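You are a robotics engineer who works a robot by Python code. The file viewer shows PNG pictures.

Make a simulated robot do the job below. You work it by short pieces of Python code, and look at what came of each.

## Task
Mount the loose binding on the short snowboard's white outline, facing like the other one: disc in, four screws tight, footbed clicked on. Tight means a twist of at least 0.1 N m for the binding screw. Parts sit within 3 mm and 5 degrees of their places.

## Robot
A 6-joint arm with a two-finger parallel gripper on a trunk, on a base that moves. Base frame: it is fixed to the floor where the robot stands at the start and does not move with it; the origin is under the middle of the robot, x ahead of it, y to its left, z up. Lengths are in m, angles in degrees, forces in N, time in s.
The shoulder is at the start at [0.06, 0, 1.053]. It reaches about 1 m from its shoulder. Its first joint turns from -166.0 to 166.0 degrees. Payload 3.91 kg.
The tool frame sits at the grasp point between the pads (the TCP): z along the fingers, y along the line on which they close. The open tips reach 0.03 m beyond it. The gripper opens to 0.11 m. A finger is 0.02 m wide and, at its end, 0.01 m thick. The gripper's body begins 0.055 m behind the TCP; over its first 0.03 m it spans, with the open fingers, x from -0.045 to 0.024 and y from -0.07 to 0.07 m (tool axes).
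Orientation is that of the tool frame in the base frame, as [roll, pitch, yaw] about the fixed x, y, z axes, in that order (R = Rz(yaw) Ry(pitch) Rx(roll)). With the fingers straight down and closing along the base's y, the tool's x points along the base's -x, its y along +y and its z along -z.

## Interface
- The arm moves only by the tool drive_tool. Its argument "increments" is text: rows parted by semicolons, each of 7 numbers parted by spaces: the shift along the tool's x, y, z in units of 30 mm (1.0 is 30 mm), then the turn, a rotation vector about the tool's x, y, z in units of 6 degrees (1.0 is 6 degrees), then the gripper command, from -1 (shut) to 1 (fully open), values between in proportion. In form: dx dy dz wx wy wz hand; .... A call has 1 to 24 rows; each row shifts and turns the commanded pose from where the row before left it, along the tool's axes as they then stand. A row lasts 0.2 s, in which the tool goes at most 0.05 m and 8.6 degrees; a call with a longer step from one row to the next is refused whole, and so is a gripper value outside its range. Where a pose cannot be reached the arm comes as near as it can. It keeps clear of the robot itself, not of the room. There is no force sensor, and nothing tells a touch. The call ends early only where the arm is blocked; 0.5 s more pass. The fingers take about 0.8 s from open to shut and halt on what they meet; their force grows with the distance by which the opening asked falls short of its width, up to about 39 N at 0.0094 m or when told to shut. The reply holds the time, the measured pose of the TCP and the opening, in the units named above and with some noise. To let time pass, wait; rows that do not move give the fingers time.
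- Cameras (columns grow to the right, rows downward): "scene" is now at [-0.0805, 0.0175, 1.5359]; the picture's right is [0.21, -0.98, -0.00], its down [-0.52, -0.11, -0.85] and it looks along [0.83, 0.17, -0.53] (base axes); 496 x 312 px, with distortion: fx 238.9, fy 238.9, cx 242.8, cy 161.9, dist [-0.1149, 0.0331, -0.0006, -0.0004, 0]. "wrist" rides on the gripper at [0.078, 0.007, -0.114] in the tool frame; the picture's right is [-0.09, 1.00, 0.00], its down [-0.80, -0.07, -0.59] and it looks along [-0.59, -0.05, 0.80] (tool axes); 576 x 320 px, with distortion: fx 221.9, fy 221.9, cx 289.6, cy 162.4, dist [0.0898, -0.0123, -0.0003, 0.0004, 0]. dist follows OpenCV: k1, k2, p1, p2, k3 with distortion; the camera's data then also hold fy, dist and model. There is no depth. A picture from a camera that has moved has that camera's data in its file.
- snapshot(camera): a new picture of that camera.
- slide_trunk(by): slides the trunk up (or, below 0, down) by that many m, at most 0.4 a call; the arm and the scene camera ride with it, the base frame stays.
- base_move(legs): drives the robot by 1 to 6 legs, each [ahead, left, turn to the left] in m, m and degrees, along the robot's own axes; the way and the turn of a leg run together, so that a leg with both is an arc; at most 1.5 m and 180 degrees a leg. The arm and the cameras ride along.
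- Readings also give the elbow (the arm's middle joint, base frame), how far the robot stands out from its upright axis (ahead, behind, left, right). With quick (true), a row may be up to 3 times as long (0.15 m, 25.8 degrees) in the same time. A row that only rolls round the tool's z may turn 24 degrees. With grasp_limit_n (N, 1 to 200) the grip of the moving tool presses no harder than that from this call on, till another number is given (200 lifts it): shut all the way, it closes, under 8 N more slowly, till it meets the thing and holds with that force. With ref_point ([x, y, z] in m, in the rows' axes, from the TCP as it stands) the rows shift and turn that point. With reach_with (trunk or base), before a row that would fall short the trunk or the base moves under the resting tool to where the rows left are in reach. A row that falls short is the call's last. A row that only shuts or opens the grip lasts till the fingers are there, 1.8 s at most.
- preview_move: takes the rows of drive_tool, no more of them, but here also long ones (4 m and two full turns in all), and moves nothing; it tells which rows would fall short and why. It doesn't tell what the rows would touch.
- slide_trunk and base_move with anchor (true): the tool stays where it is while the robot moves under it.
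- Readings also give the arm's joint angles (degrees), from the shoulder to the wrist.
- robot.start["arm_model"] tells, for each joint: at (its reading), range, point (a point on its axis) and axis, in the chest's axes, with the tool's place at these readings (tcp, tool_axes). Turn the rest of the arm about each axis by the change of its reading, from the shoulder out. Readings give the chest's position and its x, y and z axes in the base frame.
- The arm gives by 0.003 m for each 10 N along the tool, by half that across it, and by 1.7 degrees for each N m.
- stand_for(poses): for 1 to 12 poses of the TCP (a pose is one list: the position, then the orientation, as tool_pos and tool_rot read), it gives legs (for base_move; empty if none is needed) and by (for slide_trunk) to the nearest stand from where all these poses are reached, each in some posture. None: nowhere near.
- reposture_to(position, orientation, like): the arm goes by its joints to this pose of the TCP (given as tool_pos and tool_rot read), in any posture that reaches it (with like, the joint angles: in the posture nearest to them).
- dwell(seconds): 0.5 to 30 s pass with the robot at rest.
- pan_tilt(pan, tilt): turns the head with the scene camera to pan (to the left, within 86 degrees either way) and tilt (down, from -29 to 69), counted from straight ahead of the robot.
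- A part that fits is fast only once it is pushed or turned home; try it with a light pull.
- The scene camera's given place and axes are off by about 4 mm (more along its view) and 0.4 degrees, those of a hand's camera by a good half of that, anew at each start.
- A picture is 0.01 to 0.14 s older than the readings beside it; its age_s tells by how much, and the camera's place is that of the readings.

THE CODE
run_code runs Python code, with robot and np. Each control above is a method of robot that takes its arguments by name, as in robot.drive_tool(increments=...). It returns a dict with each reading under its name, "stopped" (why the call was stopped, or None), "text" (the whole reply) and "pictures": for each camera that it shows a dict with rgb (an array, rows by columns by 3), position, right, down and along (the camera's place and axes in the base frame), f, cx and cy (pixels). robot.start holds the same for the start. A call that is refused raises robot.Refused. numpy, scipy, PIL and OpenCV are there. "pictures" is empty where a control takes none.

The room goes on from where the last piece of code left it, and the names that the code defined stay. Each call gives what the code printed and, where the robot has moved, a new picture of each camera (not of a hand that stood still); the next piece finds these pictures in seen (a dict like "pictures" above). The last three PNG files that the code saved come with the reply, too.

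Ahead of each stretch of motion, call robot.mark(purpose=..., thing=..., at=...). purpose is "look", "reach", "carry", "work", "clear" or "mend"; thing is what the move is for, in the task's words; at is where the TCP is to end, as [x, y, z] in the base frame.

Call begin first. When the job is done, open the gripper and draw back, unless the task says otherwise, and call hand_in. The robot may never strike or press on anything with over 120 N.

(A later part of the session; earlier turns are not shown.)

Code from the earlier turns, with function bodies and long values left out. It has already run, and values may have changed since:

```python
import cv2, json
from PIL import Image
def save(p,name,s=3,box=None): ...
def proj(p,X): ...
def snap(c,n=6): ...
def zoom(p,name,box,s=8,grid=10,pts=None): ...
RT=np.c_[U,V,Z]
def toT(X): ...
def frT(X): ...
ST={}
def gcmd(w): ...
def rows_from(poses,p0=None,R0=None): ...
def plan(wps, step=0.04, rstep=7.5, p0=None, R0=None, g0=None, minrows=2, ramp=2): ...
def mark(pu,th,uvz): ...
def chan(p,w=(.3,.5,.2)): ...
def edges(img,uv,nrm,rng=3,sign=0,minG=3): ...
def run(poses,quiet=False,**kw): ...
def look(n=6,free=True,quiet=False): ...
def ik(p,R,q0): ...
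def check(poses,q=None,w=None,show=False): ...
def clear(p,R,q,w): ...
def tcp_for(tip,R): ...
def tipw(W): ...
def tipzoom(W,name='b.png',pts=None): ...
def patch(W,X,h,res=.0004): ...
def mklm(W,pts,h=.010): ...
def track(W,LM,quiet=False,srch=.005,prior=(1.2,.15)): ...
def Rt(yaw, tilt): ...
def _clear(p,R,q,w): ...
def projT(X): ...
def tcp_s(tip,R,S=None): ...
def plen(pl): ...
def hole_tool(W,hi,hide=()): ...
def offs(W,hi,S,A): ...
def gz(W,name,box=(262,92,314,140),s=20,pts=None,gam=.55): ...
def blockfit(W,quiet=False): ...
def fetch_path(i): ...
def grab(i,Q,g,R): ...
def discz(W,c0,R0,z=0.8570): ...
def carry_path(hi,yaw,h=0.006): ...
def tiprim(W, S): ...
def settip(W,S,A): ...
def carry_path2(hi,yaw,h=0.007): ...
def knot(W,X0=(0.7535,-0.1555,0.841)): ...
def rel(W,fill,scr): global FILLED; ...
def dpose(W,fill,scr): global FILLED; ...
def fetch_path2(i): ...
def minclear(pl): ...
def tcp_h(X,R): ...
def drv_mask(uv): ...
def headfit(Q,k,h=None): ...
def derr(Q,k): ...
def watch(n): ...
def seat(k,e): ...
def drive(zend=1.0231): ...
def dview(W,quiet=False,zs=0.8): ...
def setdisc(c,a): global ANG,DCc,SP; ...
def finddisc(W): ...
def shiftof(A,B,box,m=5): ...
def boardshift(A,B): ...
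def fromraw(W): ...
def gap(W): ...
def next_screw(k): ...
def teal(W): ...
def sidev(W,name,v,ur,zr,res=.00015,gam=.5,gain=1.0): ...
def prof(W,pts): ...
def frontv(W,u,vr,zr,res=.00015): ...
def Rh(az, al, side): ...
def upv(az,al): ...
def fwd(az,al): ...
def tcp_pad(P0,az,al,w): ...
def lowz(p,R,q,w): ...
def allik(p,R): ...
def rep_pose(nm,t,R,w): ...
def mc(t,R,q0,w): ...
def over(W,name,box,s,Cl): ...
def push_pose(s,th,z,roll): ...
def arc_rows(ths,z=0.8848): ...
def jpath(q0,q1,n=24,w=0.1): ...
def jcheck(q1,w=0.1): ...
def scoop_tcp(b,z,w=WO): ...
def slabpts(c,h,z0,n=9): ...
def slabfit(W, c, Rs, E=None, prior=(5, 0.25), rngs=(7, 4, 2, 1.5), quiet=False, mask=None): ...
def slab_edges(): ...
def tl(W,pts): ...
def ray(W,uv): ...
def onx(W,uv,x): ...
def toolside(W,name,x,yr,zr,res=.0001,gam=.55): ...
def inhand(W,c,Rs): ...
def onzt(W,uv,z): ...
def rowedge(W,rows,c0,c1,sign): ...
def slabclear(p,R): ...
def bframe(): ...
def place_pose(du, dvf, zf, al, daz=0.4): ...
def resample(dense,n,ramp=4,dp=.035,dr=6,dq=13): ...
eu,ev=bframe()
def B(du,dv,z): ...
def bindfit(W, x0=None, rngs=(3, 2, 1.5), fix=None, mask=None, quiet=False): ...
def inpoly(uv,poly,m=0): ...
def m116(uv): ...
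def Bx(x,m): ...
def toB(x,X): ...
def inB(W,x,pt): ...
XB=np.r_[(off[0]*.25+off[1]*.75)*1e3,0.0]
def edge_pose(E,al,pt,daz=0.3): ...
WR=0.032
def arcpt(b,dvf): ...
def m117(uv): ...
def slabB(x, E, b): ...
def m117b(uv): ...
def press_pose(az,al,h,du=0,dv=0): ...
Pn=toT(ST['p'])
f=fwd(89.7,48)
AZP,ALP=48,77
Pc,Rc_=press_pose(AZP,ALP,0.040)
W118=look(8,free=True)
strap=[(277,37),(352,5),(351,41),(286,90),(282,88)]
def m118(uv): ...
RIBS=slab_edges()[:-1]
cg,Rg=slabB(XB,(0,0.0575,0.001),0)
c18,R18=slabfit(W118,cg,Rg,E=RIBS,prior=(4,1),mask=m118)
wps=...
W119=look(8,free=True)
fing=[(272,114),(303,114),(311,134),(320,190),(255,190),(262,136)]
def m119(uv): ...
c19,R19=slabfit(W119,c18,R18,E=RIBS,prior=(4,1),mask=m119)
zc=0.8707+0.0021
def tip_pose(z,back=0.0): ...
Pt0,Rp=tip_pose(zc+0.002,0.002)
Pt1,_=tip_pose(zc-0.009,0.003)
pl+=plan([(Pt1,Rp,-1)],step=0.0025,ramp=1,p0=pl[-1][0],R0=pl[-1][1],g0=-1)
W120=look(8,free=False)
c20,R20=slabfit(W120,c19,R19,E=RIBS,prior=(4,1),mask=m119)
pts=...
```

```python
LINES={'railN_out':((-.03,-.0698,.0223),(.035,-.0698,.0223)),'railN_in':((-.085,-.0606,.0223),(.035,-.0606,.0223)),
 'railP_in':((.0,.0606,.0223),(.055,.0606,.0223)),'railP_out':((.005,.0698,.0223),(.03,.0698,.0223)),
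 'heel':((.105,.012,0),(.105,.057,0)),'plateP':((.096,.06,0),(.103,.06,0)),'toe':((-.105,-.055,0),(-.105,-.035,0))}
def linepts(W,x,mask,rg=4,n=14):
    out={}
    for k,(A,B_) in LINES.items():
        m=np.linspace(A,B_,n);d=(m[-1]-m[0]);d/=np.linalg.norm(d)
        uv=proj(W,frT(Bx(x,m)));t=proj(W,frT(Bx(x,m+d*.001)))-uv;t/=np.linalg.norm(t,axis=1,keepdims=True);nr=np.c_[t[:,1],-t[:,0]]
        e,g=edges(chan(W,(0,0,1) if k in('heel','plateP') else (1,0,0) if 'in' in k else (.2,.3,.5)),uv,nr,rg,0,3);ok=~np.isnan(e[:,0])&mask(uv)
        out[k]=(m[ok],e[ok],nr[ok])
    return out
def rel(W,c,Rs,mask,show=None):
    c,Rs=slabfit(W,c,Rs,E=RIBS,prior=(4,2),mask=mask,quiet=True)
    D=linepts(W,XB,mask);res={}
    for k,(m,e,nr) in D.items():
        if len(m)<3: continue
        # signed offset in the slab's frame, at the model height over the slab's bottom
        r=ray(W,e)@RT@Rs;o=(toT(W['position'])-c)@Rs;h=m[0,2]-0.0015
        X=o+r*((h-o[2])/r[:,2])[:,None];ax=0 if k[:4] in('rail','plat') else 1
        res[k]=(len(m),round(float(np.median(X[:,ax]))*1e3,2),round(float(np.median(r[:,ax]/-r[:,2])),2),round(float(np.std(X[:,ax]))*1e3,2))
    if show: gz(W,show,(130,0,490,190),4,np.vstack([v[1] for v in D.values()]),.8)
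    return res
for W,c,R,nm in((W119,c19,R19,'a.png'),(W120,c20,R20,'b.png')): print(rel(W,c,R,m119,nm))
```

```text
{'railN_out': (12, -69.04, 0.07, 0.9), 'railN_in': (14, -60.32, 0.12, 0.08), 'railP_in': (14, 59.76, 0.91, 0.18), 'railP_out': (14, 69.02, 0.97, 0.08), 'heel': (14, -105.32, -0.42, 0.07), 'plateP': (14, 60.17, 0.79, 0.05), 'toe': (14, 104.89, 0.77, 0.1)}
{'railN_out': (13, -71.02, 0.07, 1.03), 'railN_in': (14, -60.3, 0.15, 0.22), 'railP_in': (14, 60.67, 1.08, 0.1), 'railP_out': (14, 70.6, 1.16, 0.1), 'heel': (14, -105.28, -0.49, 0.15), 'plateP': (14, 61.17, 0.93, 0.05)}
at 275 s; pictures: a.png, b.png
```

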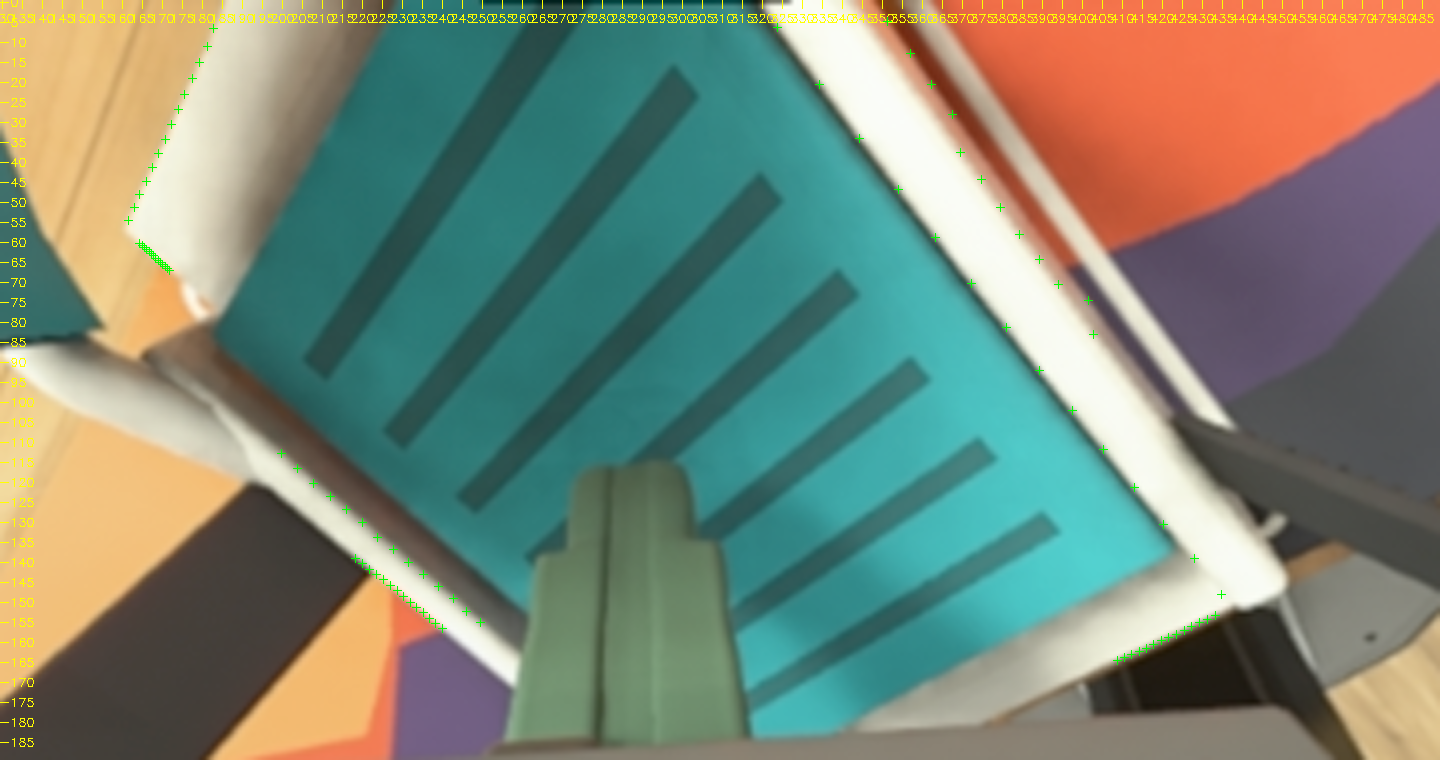

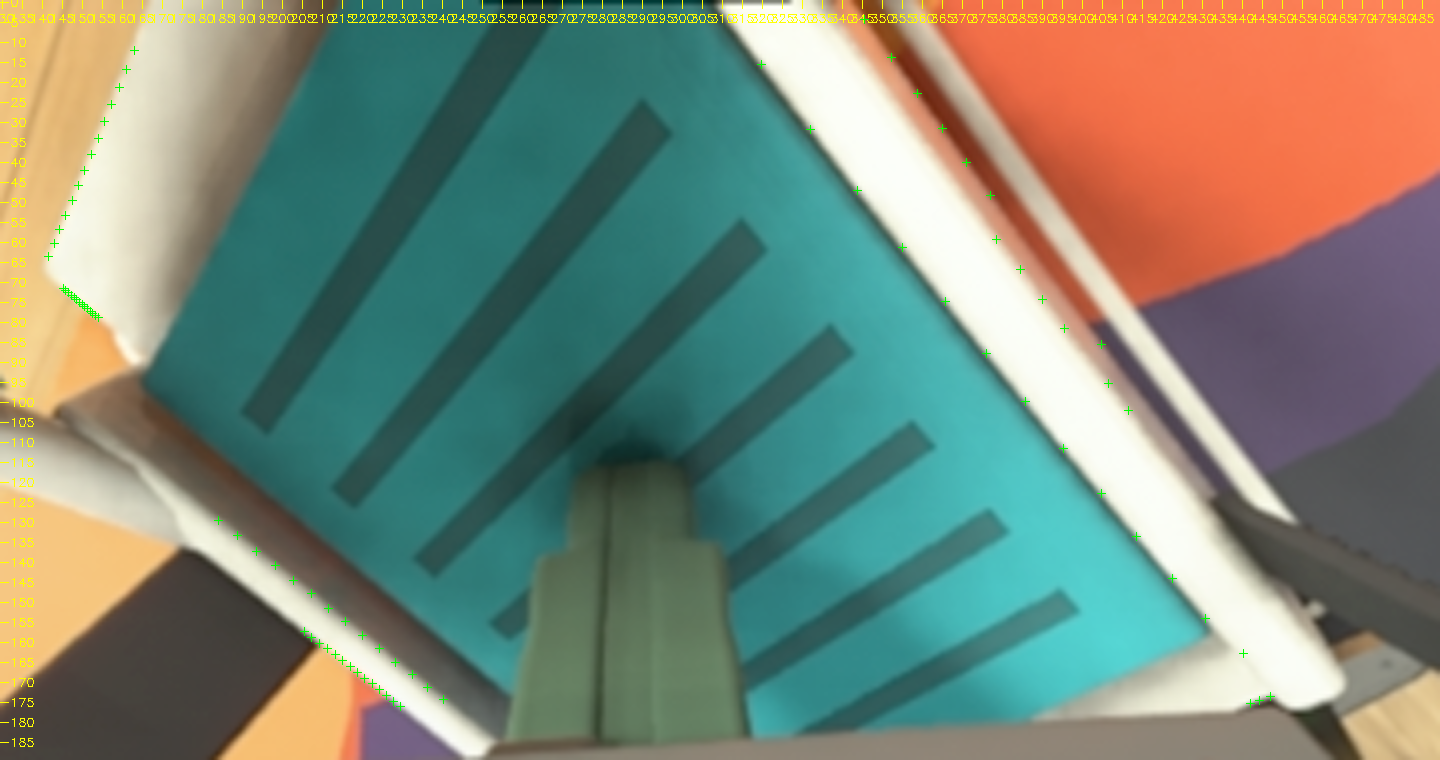

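```python
Pt2,_=tip_pose(zc-0.014,0.0035)
pl=plan([(Pt2,Rp,-1)],step=0.002,ramp=1)
run(pl)
W121=look(8,free=False)
c21,R21=slabfit(W121,c20,R20,E=RIBS,prior=(4,1),mask=m119);print(toB(XB,c21))
print(rel(W121,c21,R21,m119))
```

```text
t 276.1 cmd [ 0.6195 -0.1202  0.8875] yaw -42.0 read-cmd [-0.3 -0.3 13.5] [-0.25 -0.72 -0.1 ] open 0.0 q [3.8, 46.3, 0.0, 122.2, -113.0, -12.5, -39.5] stopped None
  cam-cmd [-1.6 -1.5 13.1] [-0.31 -0.71 -0.02] fused [ 0.6185 -0.1212  0.9008]
  slab n 134 med 0.09 x [-0.14  0.21 -0.31  0.    0.04  0.  ] c [ 0.6224 -0.1169  0.8597]
[[0.0013 0.0001 0.0021]]
{'railN_out': (13, -69.08, 0.08, 1.0), 'railN_in': (14, -60.33, 0.15, 0.21), 'railP_in': (14, 60.6, 1.08, 0.07), 'railP_out': (14, 70.5, 1.15, 0.08), 'heel': (14, -105.56, -0.5, 0.08), 'plateP': (14, 61.14, 0.92, 0.01)}
at 276 s; pictures: scene, wrist
```

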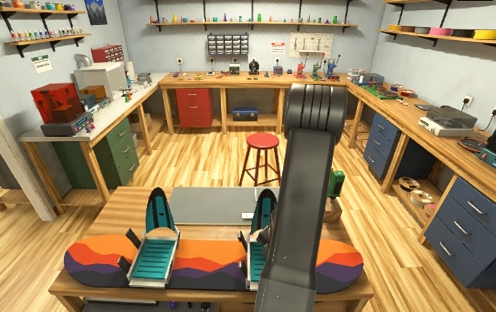

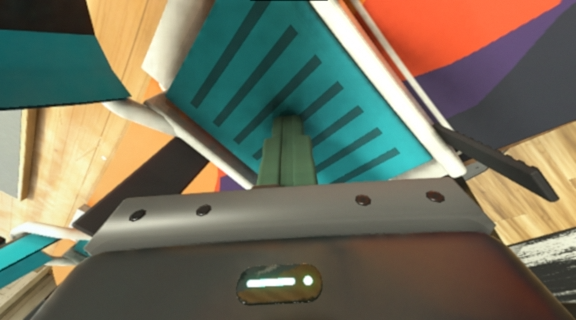

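```python
mark('clear','footbed',tuple(Pc))
pl=plan([(Pc,Rc_,-1)],step=0.009,ramp=2)
run(pl)
W122=look(8,free=True)
c22,R22=slabfit(W122,c21,R21,E=RIBS,prior=(4,1),mask=m119);print(toB(XB,c22))
print(rel(W119,c19,R19,m119))
print(rel(W122,c22,R22,m119))
a=W119['rgb'];b=W122['rgb']
Image.fromarray(cv2.resize(np.vstack([a[0:190,140:470],b[0:190,140:470]]),None,fx=3.5,fy=3.5,interpolation=cv2.INTER_CUBIC)).save('a.png')
```

```text
t 277.6 cmd [ 0.6167 -0.1219  0.9263] yaw -42.0 read-cmd [-0.9 -0.4 -0.2] [-0.01  0.14  0.  ] open 0.0 q [7.7, 41.7, 0.0, 120.2, -136.9, -17.7, -18.6] stopped None
  cam-cmd [-1.2 -0.   0.2] [ 0.1   0.1  -0.04] fused [ 0.616  -0.1221  0.9263]
  slab n 145 med 0.01 x [-1.06  0.16 -0.01  0.02  0.07  0.02] c [ 0.6213 -0.1167  0.8597]
[[0.0002 0.0003 0.0021]]
{'railN_out': (12, -69.04, 0.07, 0.9), 'railN_in': (14, -60.32, 0.12, 0.08), 'railP_in': (14, 59.76, 0.91, 0.18), 'railP_out': (14, 69.02, 0.97, 0.08), 'heel': (14, -105.32, -0.42, 0.07), 'plateP': (14, 60.17, 0.79, 0.05), 'toe': (14, 104.89, 0.77, 0.1)}
{'railN_out': (12, -69.05, 0.08, 0.97), 'railN_in': (14, -60.33, 0.13, 0.28), 'railP_in': (14, 60.76, 0.92, 0.14), 'railP_out': (14, 70.18, 0.98, 0.11), 'heel': (14, -105.58, -0.43, 0.08), 'plateP': (14, 61.14, 0.8, 0.05), 'toe': (14, 105.92, 0.77, 0.1)}
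at 278 s; pictures: scene, wrist, a.png
```

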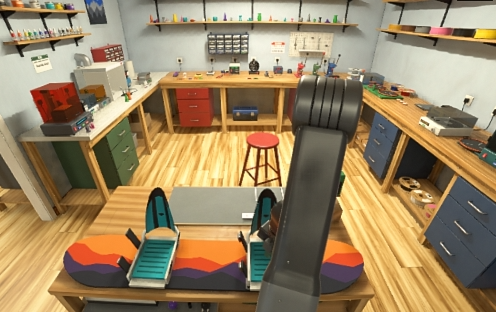

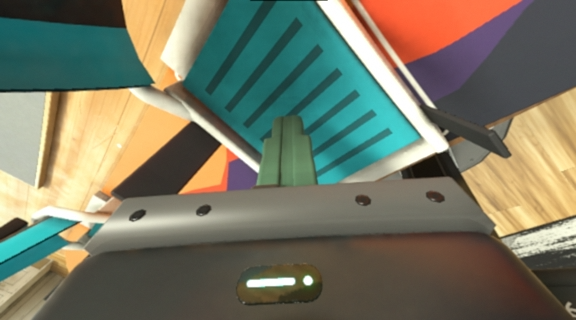

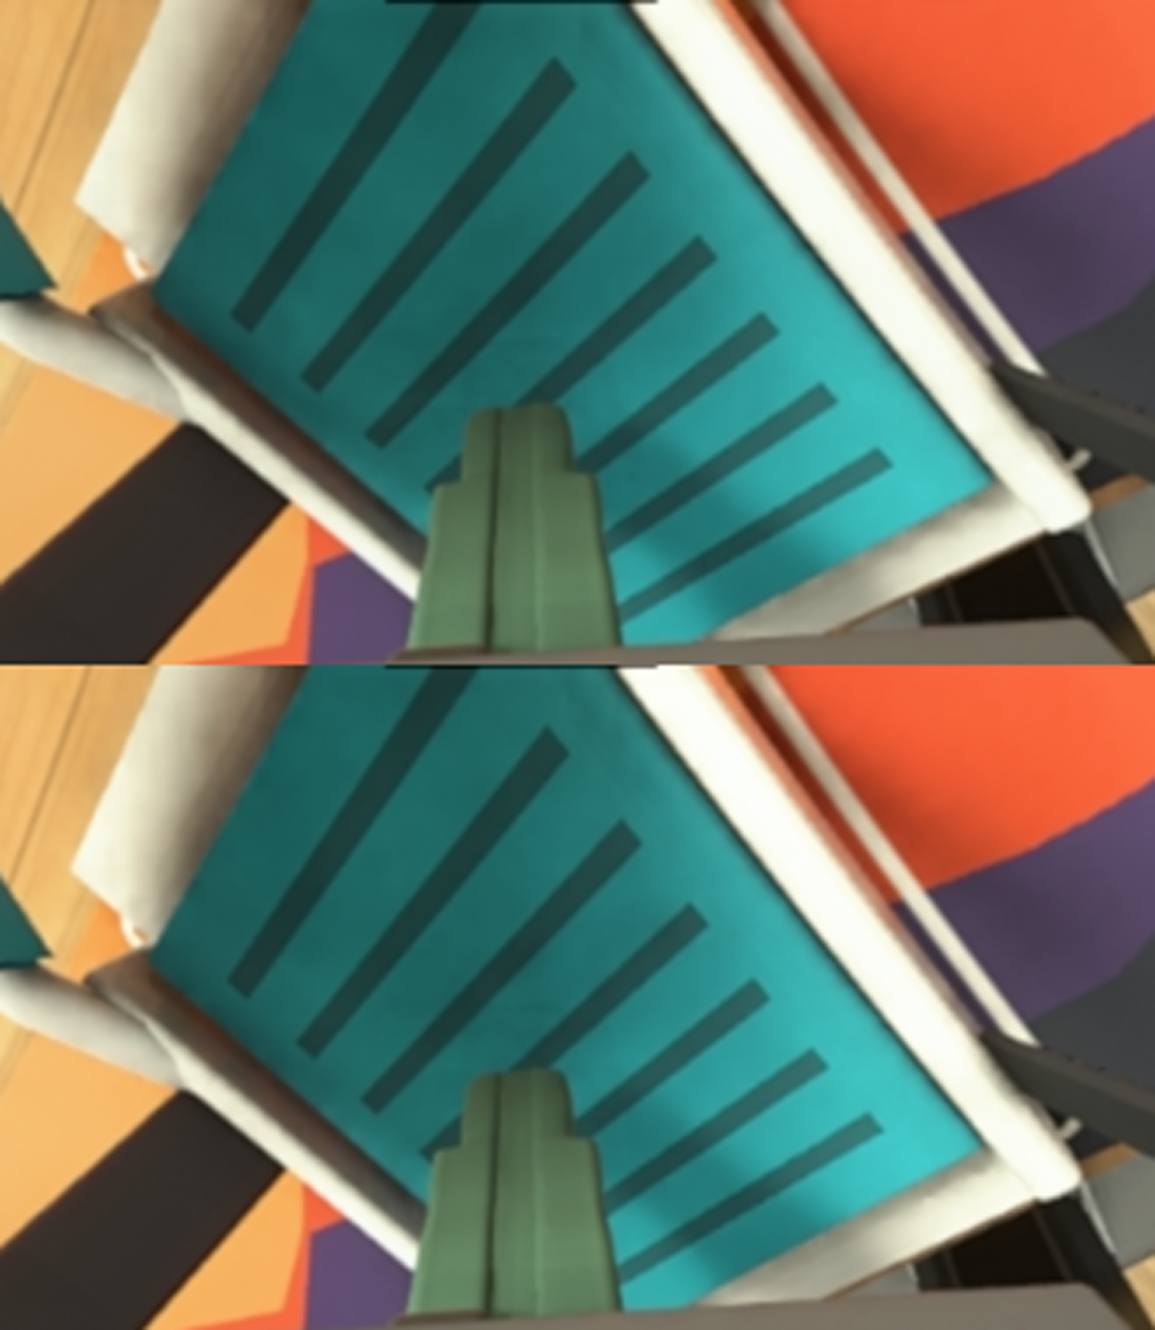

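```python
def toe_pose(gap,h,az,al):
    # leading tip corner 'gap' short of the footbed's toe edge, lowest corner h above the plate
    R=Rh(az,al,-1);cs=toT(np.array([(x,y,0.0295) for x in(.01,-.01) for y in(.0095,-.0095)])@R.T)
    lead=(cs[:,:2]@eu).max();low=cs[:,2].min();mid=cs[:,:2].mean(0)@ev
    P=np.r_[c22[:2]+eu*(-0.08-gap-lead)-ev*mid,c22[2]+h-low];return P,R
for az,al in((48,77),(60,72),(75,72),(89.4,70),(89.4,75)):
    Pa,Ra=toe_pose(0.005,0.022,az,al);Pb,_=toe_pose(0.004,0.003,az,al);Pd,_=toe_pose(-0.002,0.003,az,al)
    pl=plan([(Pa,Ra,-1),(Pb,Ra,-1),(Pd,Ra,-1)],step=0.012,rstep=4,ramp=2)
    q=np.array(ST['q']);mx=0;Q=[]
    for p_,R_,g_ in pl:
        q2,e=ik(p_,R_,q);mx=max(mx,np.abs(q2-q).max());q=q2;Q.append(q)
    print(az,al,len(pl),round(mx),np.round(Pd,3),np.round(np.min(Q,0)),np.round(np.max(Q,0)));check(pl)
```

```text
48 77 16 9 [ 0.525 -0.121  0.894] [  -5.   40.    0.  122. -134.  -17.  -95.] [  8.  46.   0. 137. -50. -12. -22.]
clearance {'bind': ('fing', 0.039, 15), 'other': ('body', 0.258, 0), 'green': ('cam', 0.264, 0), 'yellow': ('cam', 0.34, 0)} end q [ -4.6  45.5   0.  135.4 -52.2 -13.6 -93.1]
60 72 16 9 [ 0.526 -0.124  0.894] [   4.   40.    0.  122. -133.  -19.  -98.] [  8.  46.   0. 137. -68. -15. -23.]
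clearance {'bind': ('fing', 0.035, 15), 'other': ('body', 0.258, 0), 'green': ('cam', 0.264, 0), 'yellow': ('cam', 0.34, 0)} end q [  4.1  46.4   0.  135.5 -70.4 -18.6 -95.8]
75 72 15 9 [ 0.529 -0.125  0.894] [   8.   40.    0.  122. -134.  -19.  -90.] [ 14.  47.   0. 134. -98. -16. -23.]
clearance {'bind': ('body', 0.022, 14), 'other': ('body', 0.259, 0), 'green': ('cam', 0.263, 0), 'yellow': ('cam', 0.341, 0)} end q [  10.9   46.5    0.   132.6 -100.4  -18.2  -87.3]
89.4 70 14 9 [ 0.533 -0.126  0.894] [   8.   41.    0.  121. -135.  -25.  -80.] [  18.   47.    0.  130. -124.  -18.  -24.]
clearance {'bind': ('body', 0.01, 13), 'other': ('body', 0.259, 0), 'green': ('cam', 0.262, 0), 'yellow': ('cam', 0.341, 0)} end q [  16.6   47.3    0.   127.2 -129.4  -23.1  -77.6]
89.4 75 14 8 [ 0.533 -0.123  0.894] [   8.   40.    0.  121. -138.  -20.  -76.] [  15.   46.    0.  130. -128.  -17.  -23.]
clearance {'bind': ('body', 0.017, 13), 'other': ('body', 0.259, 0), 'green': ('cam', 0.263, 0), 'yellow': ('cam', 0.341, 0)} end q [  13.6   46.2    0.   128.2 -130.8  -18.1  -73.4]
at 278 s; pictures: none, as the robot has not moved
```

```python
az,al=88,75
Pa,Ra=toe_pose(0.005,0.020,az,al);Pb,_=toe_pose(0.004,0.0028,az,al);Pd,_=toe_pose(-0.0016,0.0028,az,al)
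mark('work','footbed',tuple(Pd))
pl=plan([(Pa,Ra,-1),(Pb,Ra,-1)],step=0.013,rstep=5,ramp=3)
pl+=plan([(Pd,Ra,-1)],step=0.002,ramp=1,p0=pl[-1][0],R0=pl[-1][1],g0=-1)
check(pl);print(len(pl),[round(lowz(p,R,np.array(ST['q']),0)['tip'],4) for p,R,g in pl])
run(pl)
W123=look(8,free=False)
c23,R23=slabfit(W123,c22,R22,E=RIBS,prior=(4,1),mask=m119);print(toB(XB,c23))
cs=W123['tp']+np.array([(x,y,0.0295) for x in(.01,-.01) for y in(.0095,-.0095)])@W123['tR'].T
print('tip corners in slab frame',np.round((toT(cs)-c23)@R23,4).tolist())
pts=np.r_[Bx(XB,[(a,b,0) for a in(-.105,) for b in(-.06,-.03,0,.03,.06)]),Bx(XB,[(a,b,.0223) for a in(-.09,-.04,0,.05) for b in(-.0606,-.0698,.0606,.0698)]),[c23+R23@np.array([n,l,.01]) for n in(.0575,0,-.0575) for l in(-.08,-.04,0,.04,.08)]]
gz(W123,'b.png',(130,0,490,190),4,proj(W123,frT(pts)),.8)
```

```text
clearance {'bind': ('body', 0.017, 13), 'other': ('body', 0.258, 0), 'green': ('cam', 0.262, 0), 'yellow': ('cam', 0.339, 0)} end q [  13.3   46.2    0.   128.8 -127.9  -17.6  -74.6]
16 [np.float64(0.8959), np.float64(0.8958), np.float64(0.8953), np.float64(0.8944), np.float64(0.8932), np.float64(0.8917), np.float64(0.8898), np.float64(0.8875), np.float64(0.8848), np.float64(0.8816), np.float64(0.8759), np.float64(0.8673), np.float64(0.8629), np.float64(0.8629), np.float64(0.8629), np.float64(0.8629)]
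t 281.7 cmd [ 0.5325 -0.1234  0.8934] yaw -2.0 read-cmd [-0.6  0.5 -0. ] [ 0.1 -0.1  0.3] open 0.0 q [12.9, 46.3, 0.0, 129.1, -126.3, -17.3, -76.1] stopped None
  cam-cmd [ 0.  -0.5  0.4] [0.02 0.01 0.27] fused [ 0.5322 -0.1234  0.8936]
  slab n 72 med 0.1 x [ 0.8  -0.63  0.14  0.26  0.38  0.08] c [ 0.6221 -0.1174  0.8598]
[[ 0.001  -0.0004  0.0022]]
tip corners in slab frame [[-0.0086, 0.0799, 0.0025], [0.0097, 0.0796, 0.0074], [-0.0082, 0.0999, 0.0024], [0.0101, 0.0996, 0.0073]]
at 282 s; pictures: scene, wrist, b.png
```

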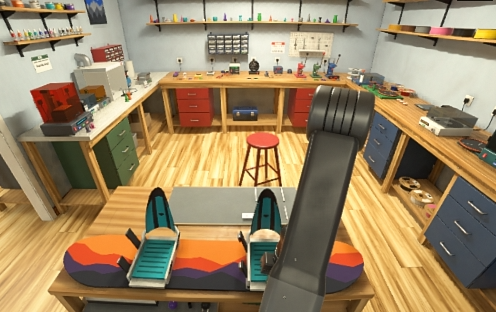

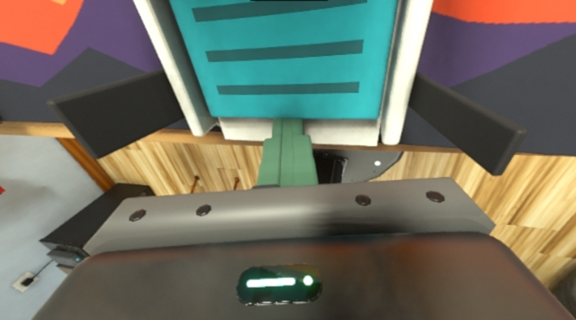

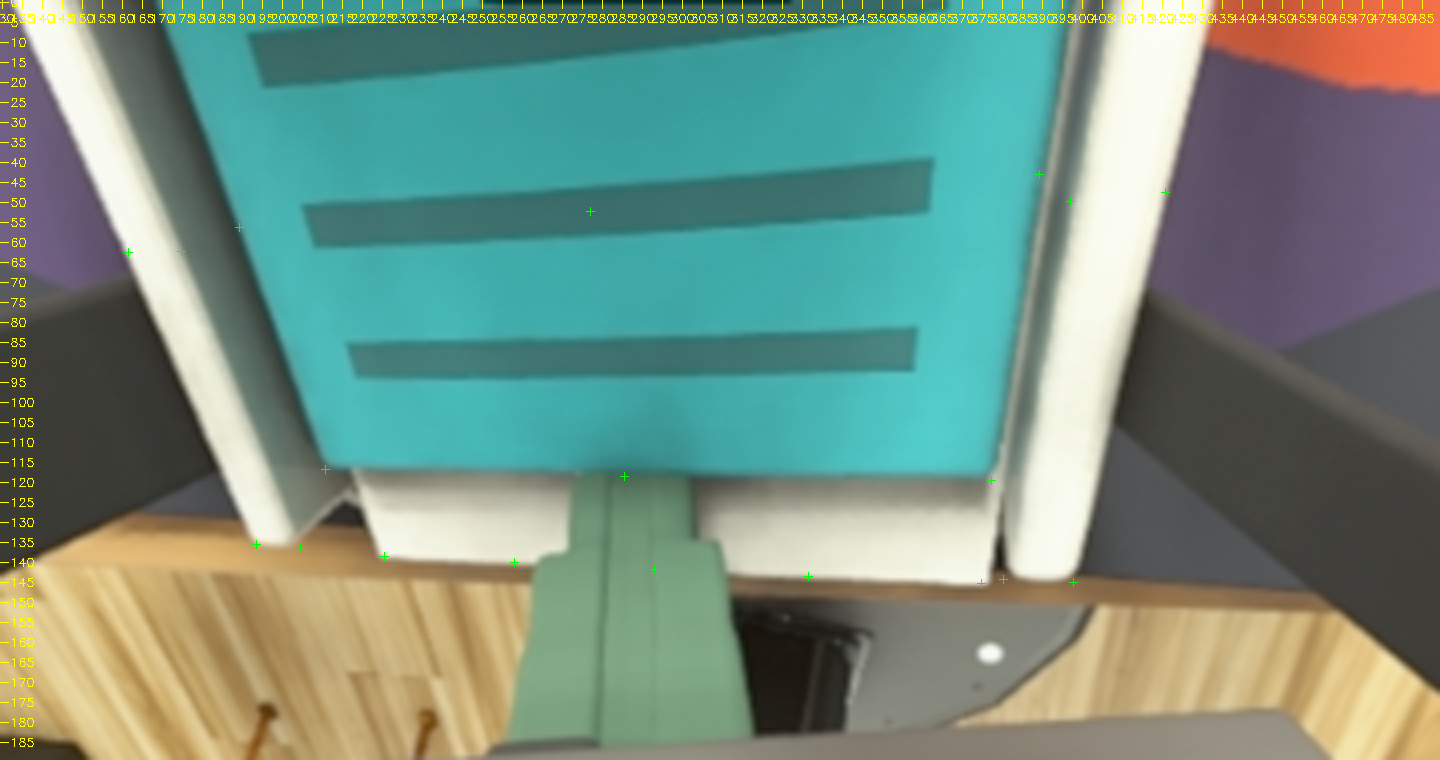

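```python
pl=plan([(Pd+np.r_[eu*0.0016,0],Ra,-1)],step=0.001,ramp=1)
run(pl)
W124=look(8,free=False)
def rowat(W,col,r0,w,sign,rg=4):
    e,_=edges(chan(W,w),np.array([[c,r0] for c in col],float),np.array([[0,1.]]*len(col)),rg,sign,3);return np.round(np.nanmean(e[:,1]),2)
for W in(W123,W124):
    print('rib',rowat(W,range(320,350,3),92.5,(0,.5,.5),1),'slab edge',rowat(W,range(315,365,4),118,(1,0,0),1),'plate toe',rowat(W,range(320,370,4),144,(0,0,1),-1),
      'left: slab',rowat(W,range(225,260,4),117,(1,0,0),1),'plate',rowat(W,range(230,258,4),139.5,(0,0,1),-1),'table edge',rowat(W,range(330,390,4),149.5,(1,0,0),-1))
a=W123['rgb'];b=W124['rgb']
Image.fromarray(cv2.resize(np.vstack([a[70:170,170:430],b[70:170,170:430]]),None,fx=5,fy=5,interpolation=cv2.INTER_CUBIC)).save('a.png')
```

```text
t 282.2 cmd [ 0.5341 -0.1234  0.8934] yaw -2.0 read-cmd [-2.1  0.5 -0.1] [ 0.1 -0.   0.2] open 0.0 q [13.0, 46.4, 0.0, 129.0, -126.9, -17.4, -75.5] stopped None
  cam-cmd [-1.5 -0.5  0.3] [0.05 0.11 0.21] fused [ 0.5323 -0.1235  0.8935]
rib 92.84 slab edge 119.46 plate toe 144.4 left: slab 117.93 plate 139.76 table edge 147.46
rib 93.2 slab edge 119.37 plate toe 144.54 left: slab 118.17 plate 139.89 table edge 147.08
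at 282 s; pictures: scene, wrist, a.png
```

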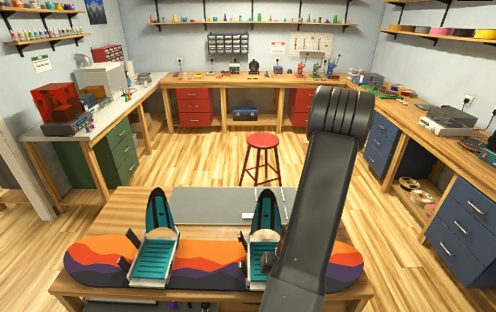

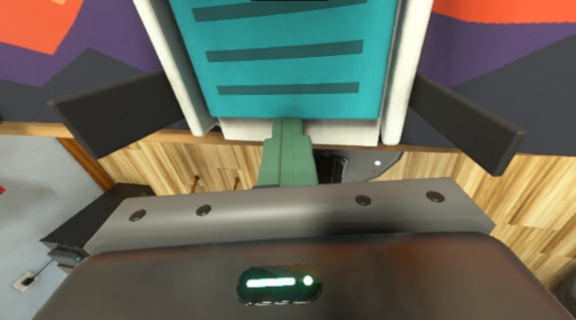

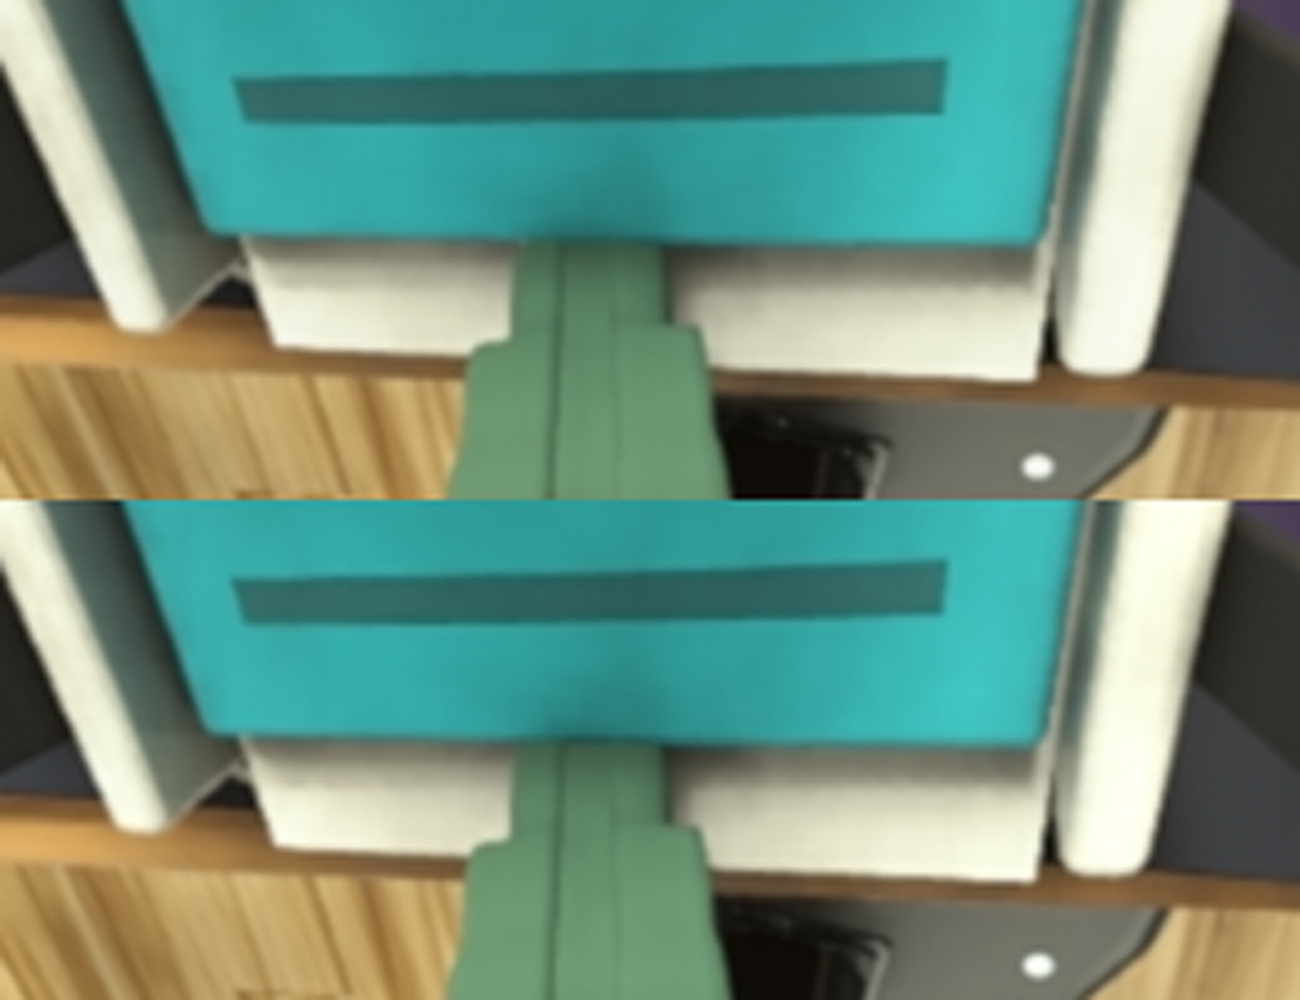

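```python
Pn=toT(ST['p'])
Pe=np.array([0.52,-0.27,1.09])
wps=[(Pn+np.array([-0.008,-0.001,0.008]),Ra,-1),(Pn+np.array([-0.016,-0.012,0.075]),Rh(88,73,-1),-1),(Pn+np.array([-0.016,-0.06,0.15]),Rh(88,69,-1),0.0),(Pe,Rh(88,65,-1),1.0)]
pl=plan(wps,step=0.028,rstep=5,ramp=4)
q=check(pl,show=False);print(len(pl),[np.round(toT(p),3).tolist() for p,R,g in pl[:3]])
m,q7=minclear(pl);print(m,q7)
txt=robot.preview_move(increments=';'.join(rows_from(pl)))['text'];print(txt)
if m>0.012 and 'every row is in reach' in txt:
    mark('clear','footbed',tuple(Pe))
    run(pl)
    S125=snap('scene',8);zoom(S125,'a.png',(50,160,380,312),4,20)
    W125=look(6,free=True);save(W125,'b.png',2.5,(0,0,576,200))
```

```text
clearance {'bind': ('body', 0.019, 0), 'other': ('body', 0.282, 0), 'green': ('cam', 0.255, 11), 'yellow': ('cam', 0.358, 11)} end q [  41.5   24.6    0.   105.1 -163.8  -71.   -59.4]
13 [[0.529, -0.124, 0.898], [0.524, -0.125, 0.909], [0.521, -0.128, 0.928]]
0.019 74.53185778399165
every row is in reach
t 285.8 cmd [ 0.52 -0.27  1.09] yaw -2.0 read-cmd [0.7 0.4 0.5] [0.01 0.4  0.1 ] open 0.1103 q [41.2, 24.2, 0.0, 105.2, -163.9, -71.4, -58.9] stopped None
  cam-cmd [0.3 0.6 0.6] [0.03 0.21 0.15] fused [ 0.5203 -0.2696  1.0904]
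at 286 s; pictures: scene, wrist, a.png, b.png
```

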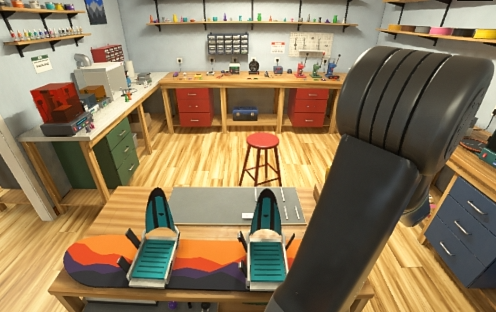

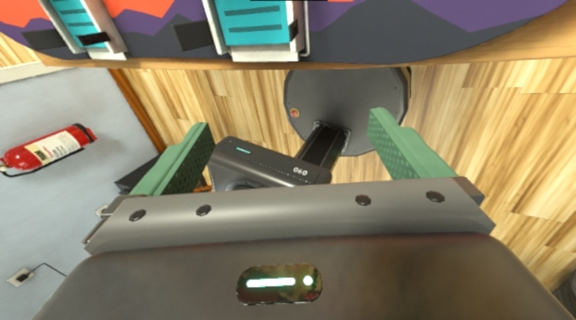

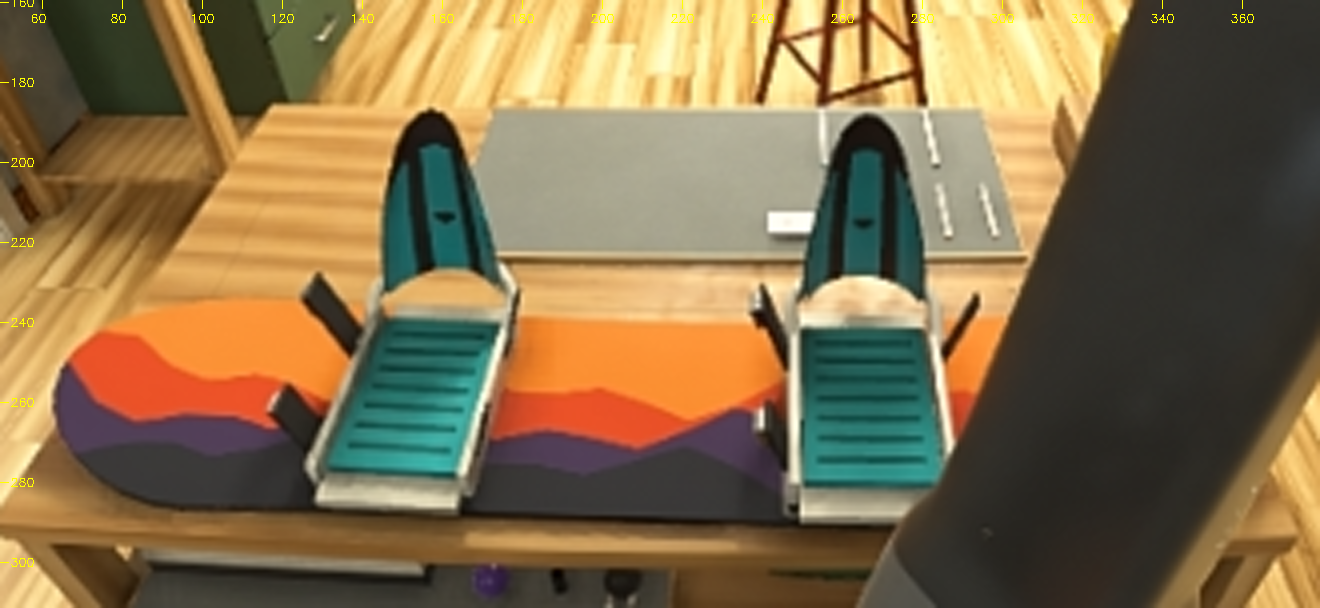

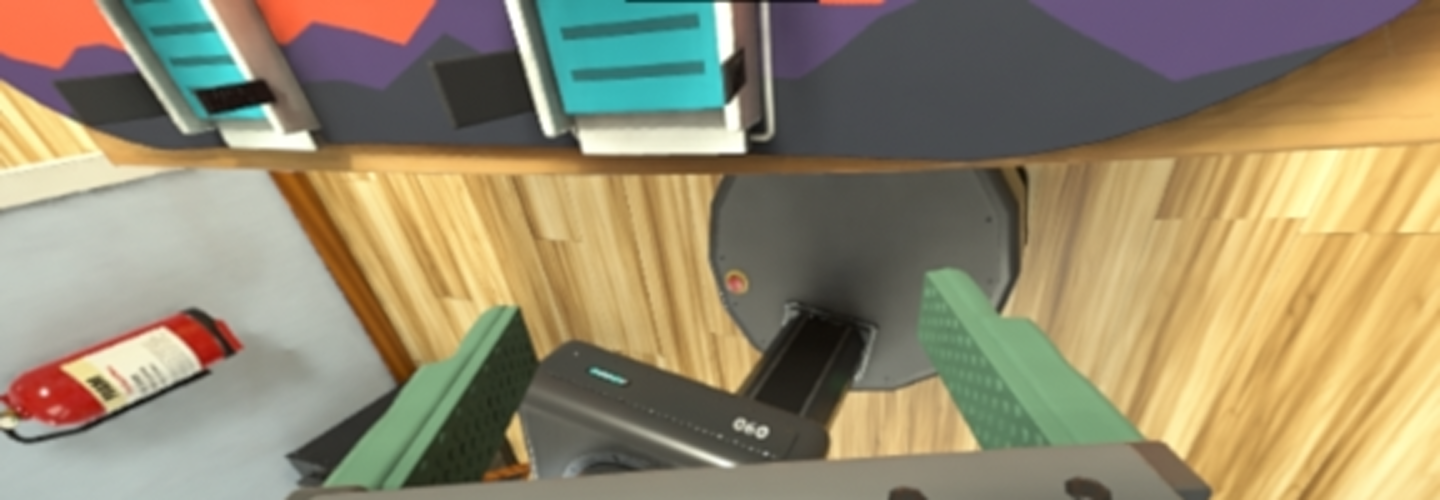

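Request:
hand_in()

```text
Handed in.
```

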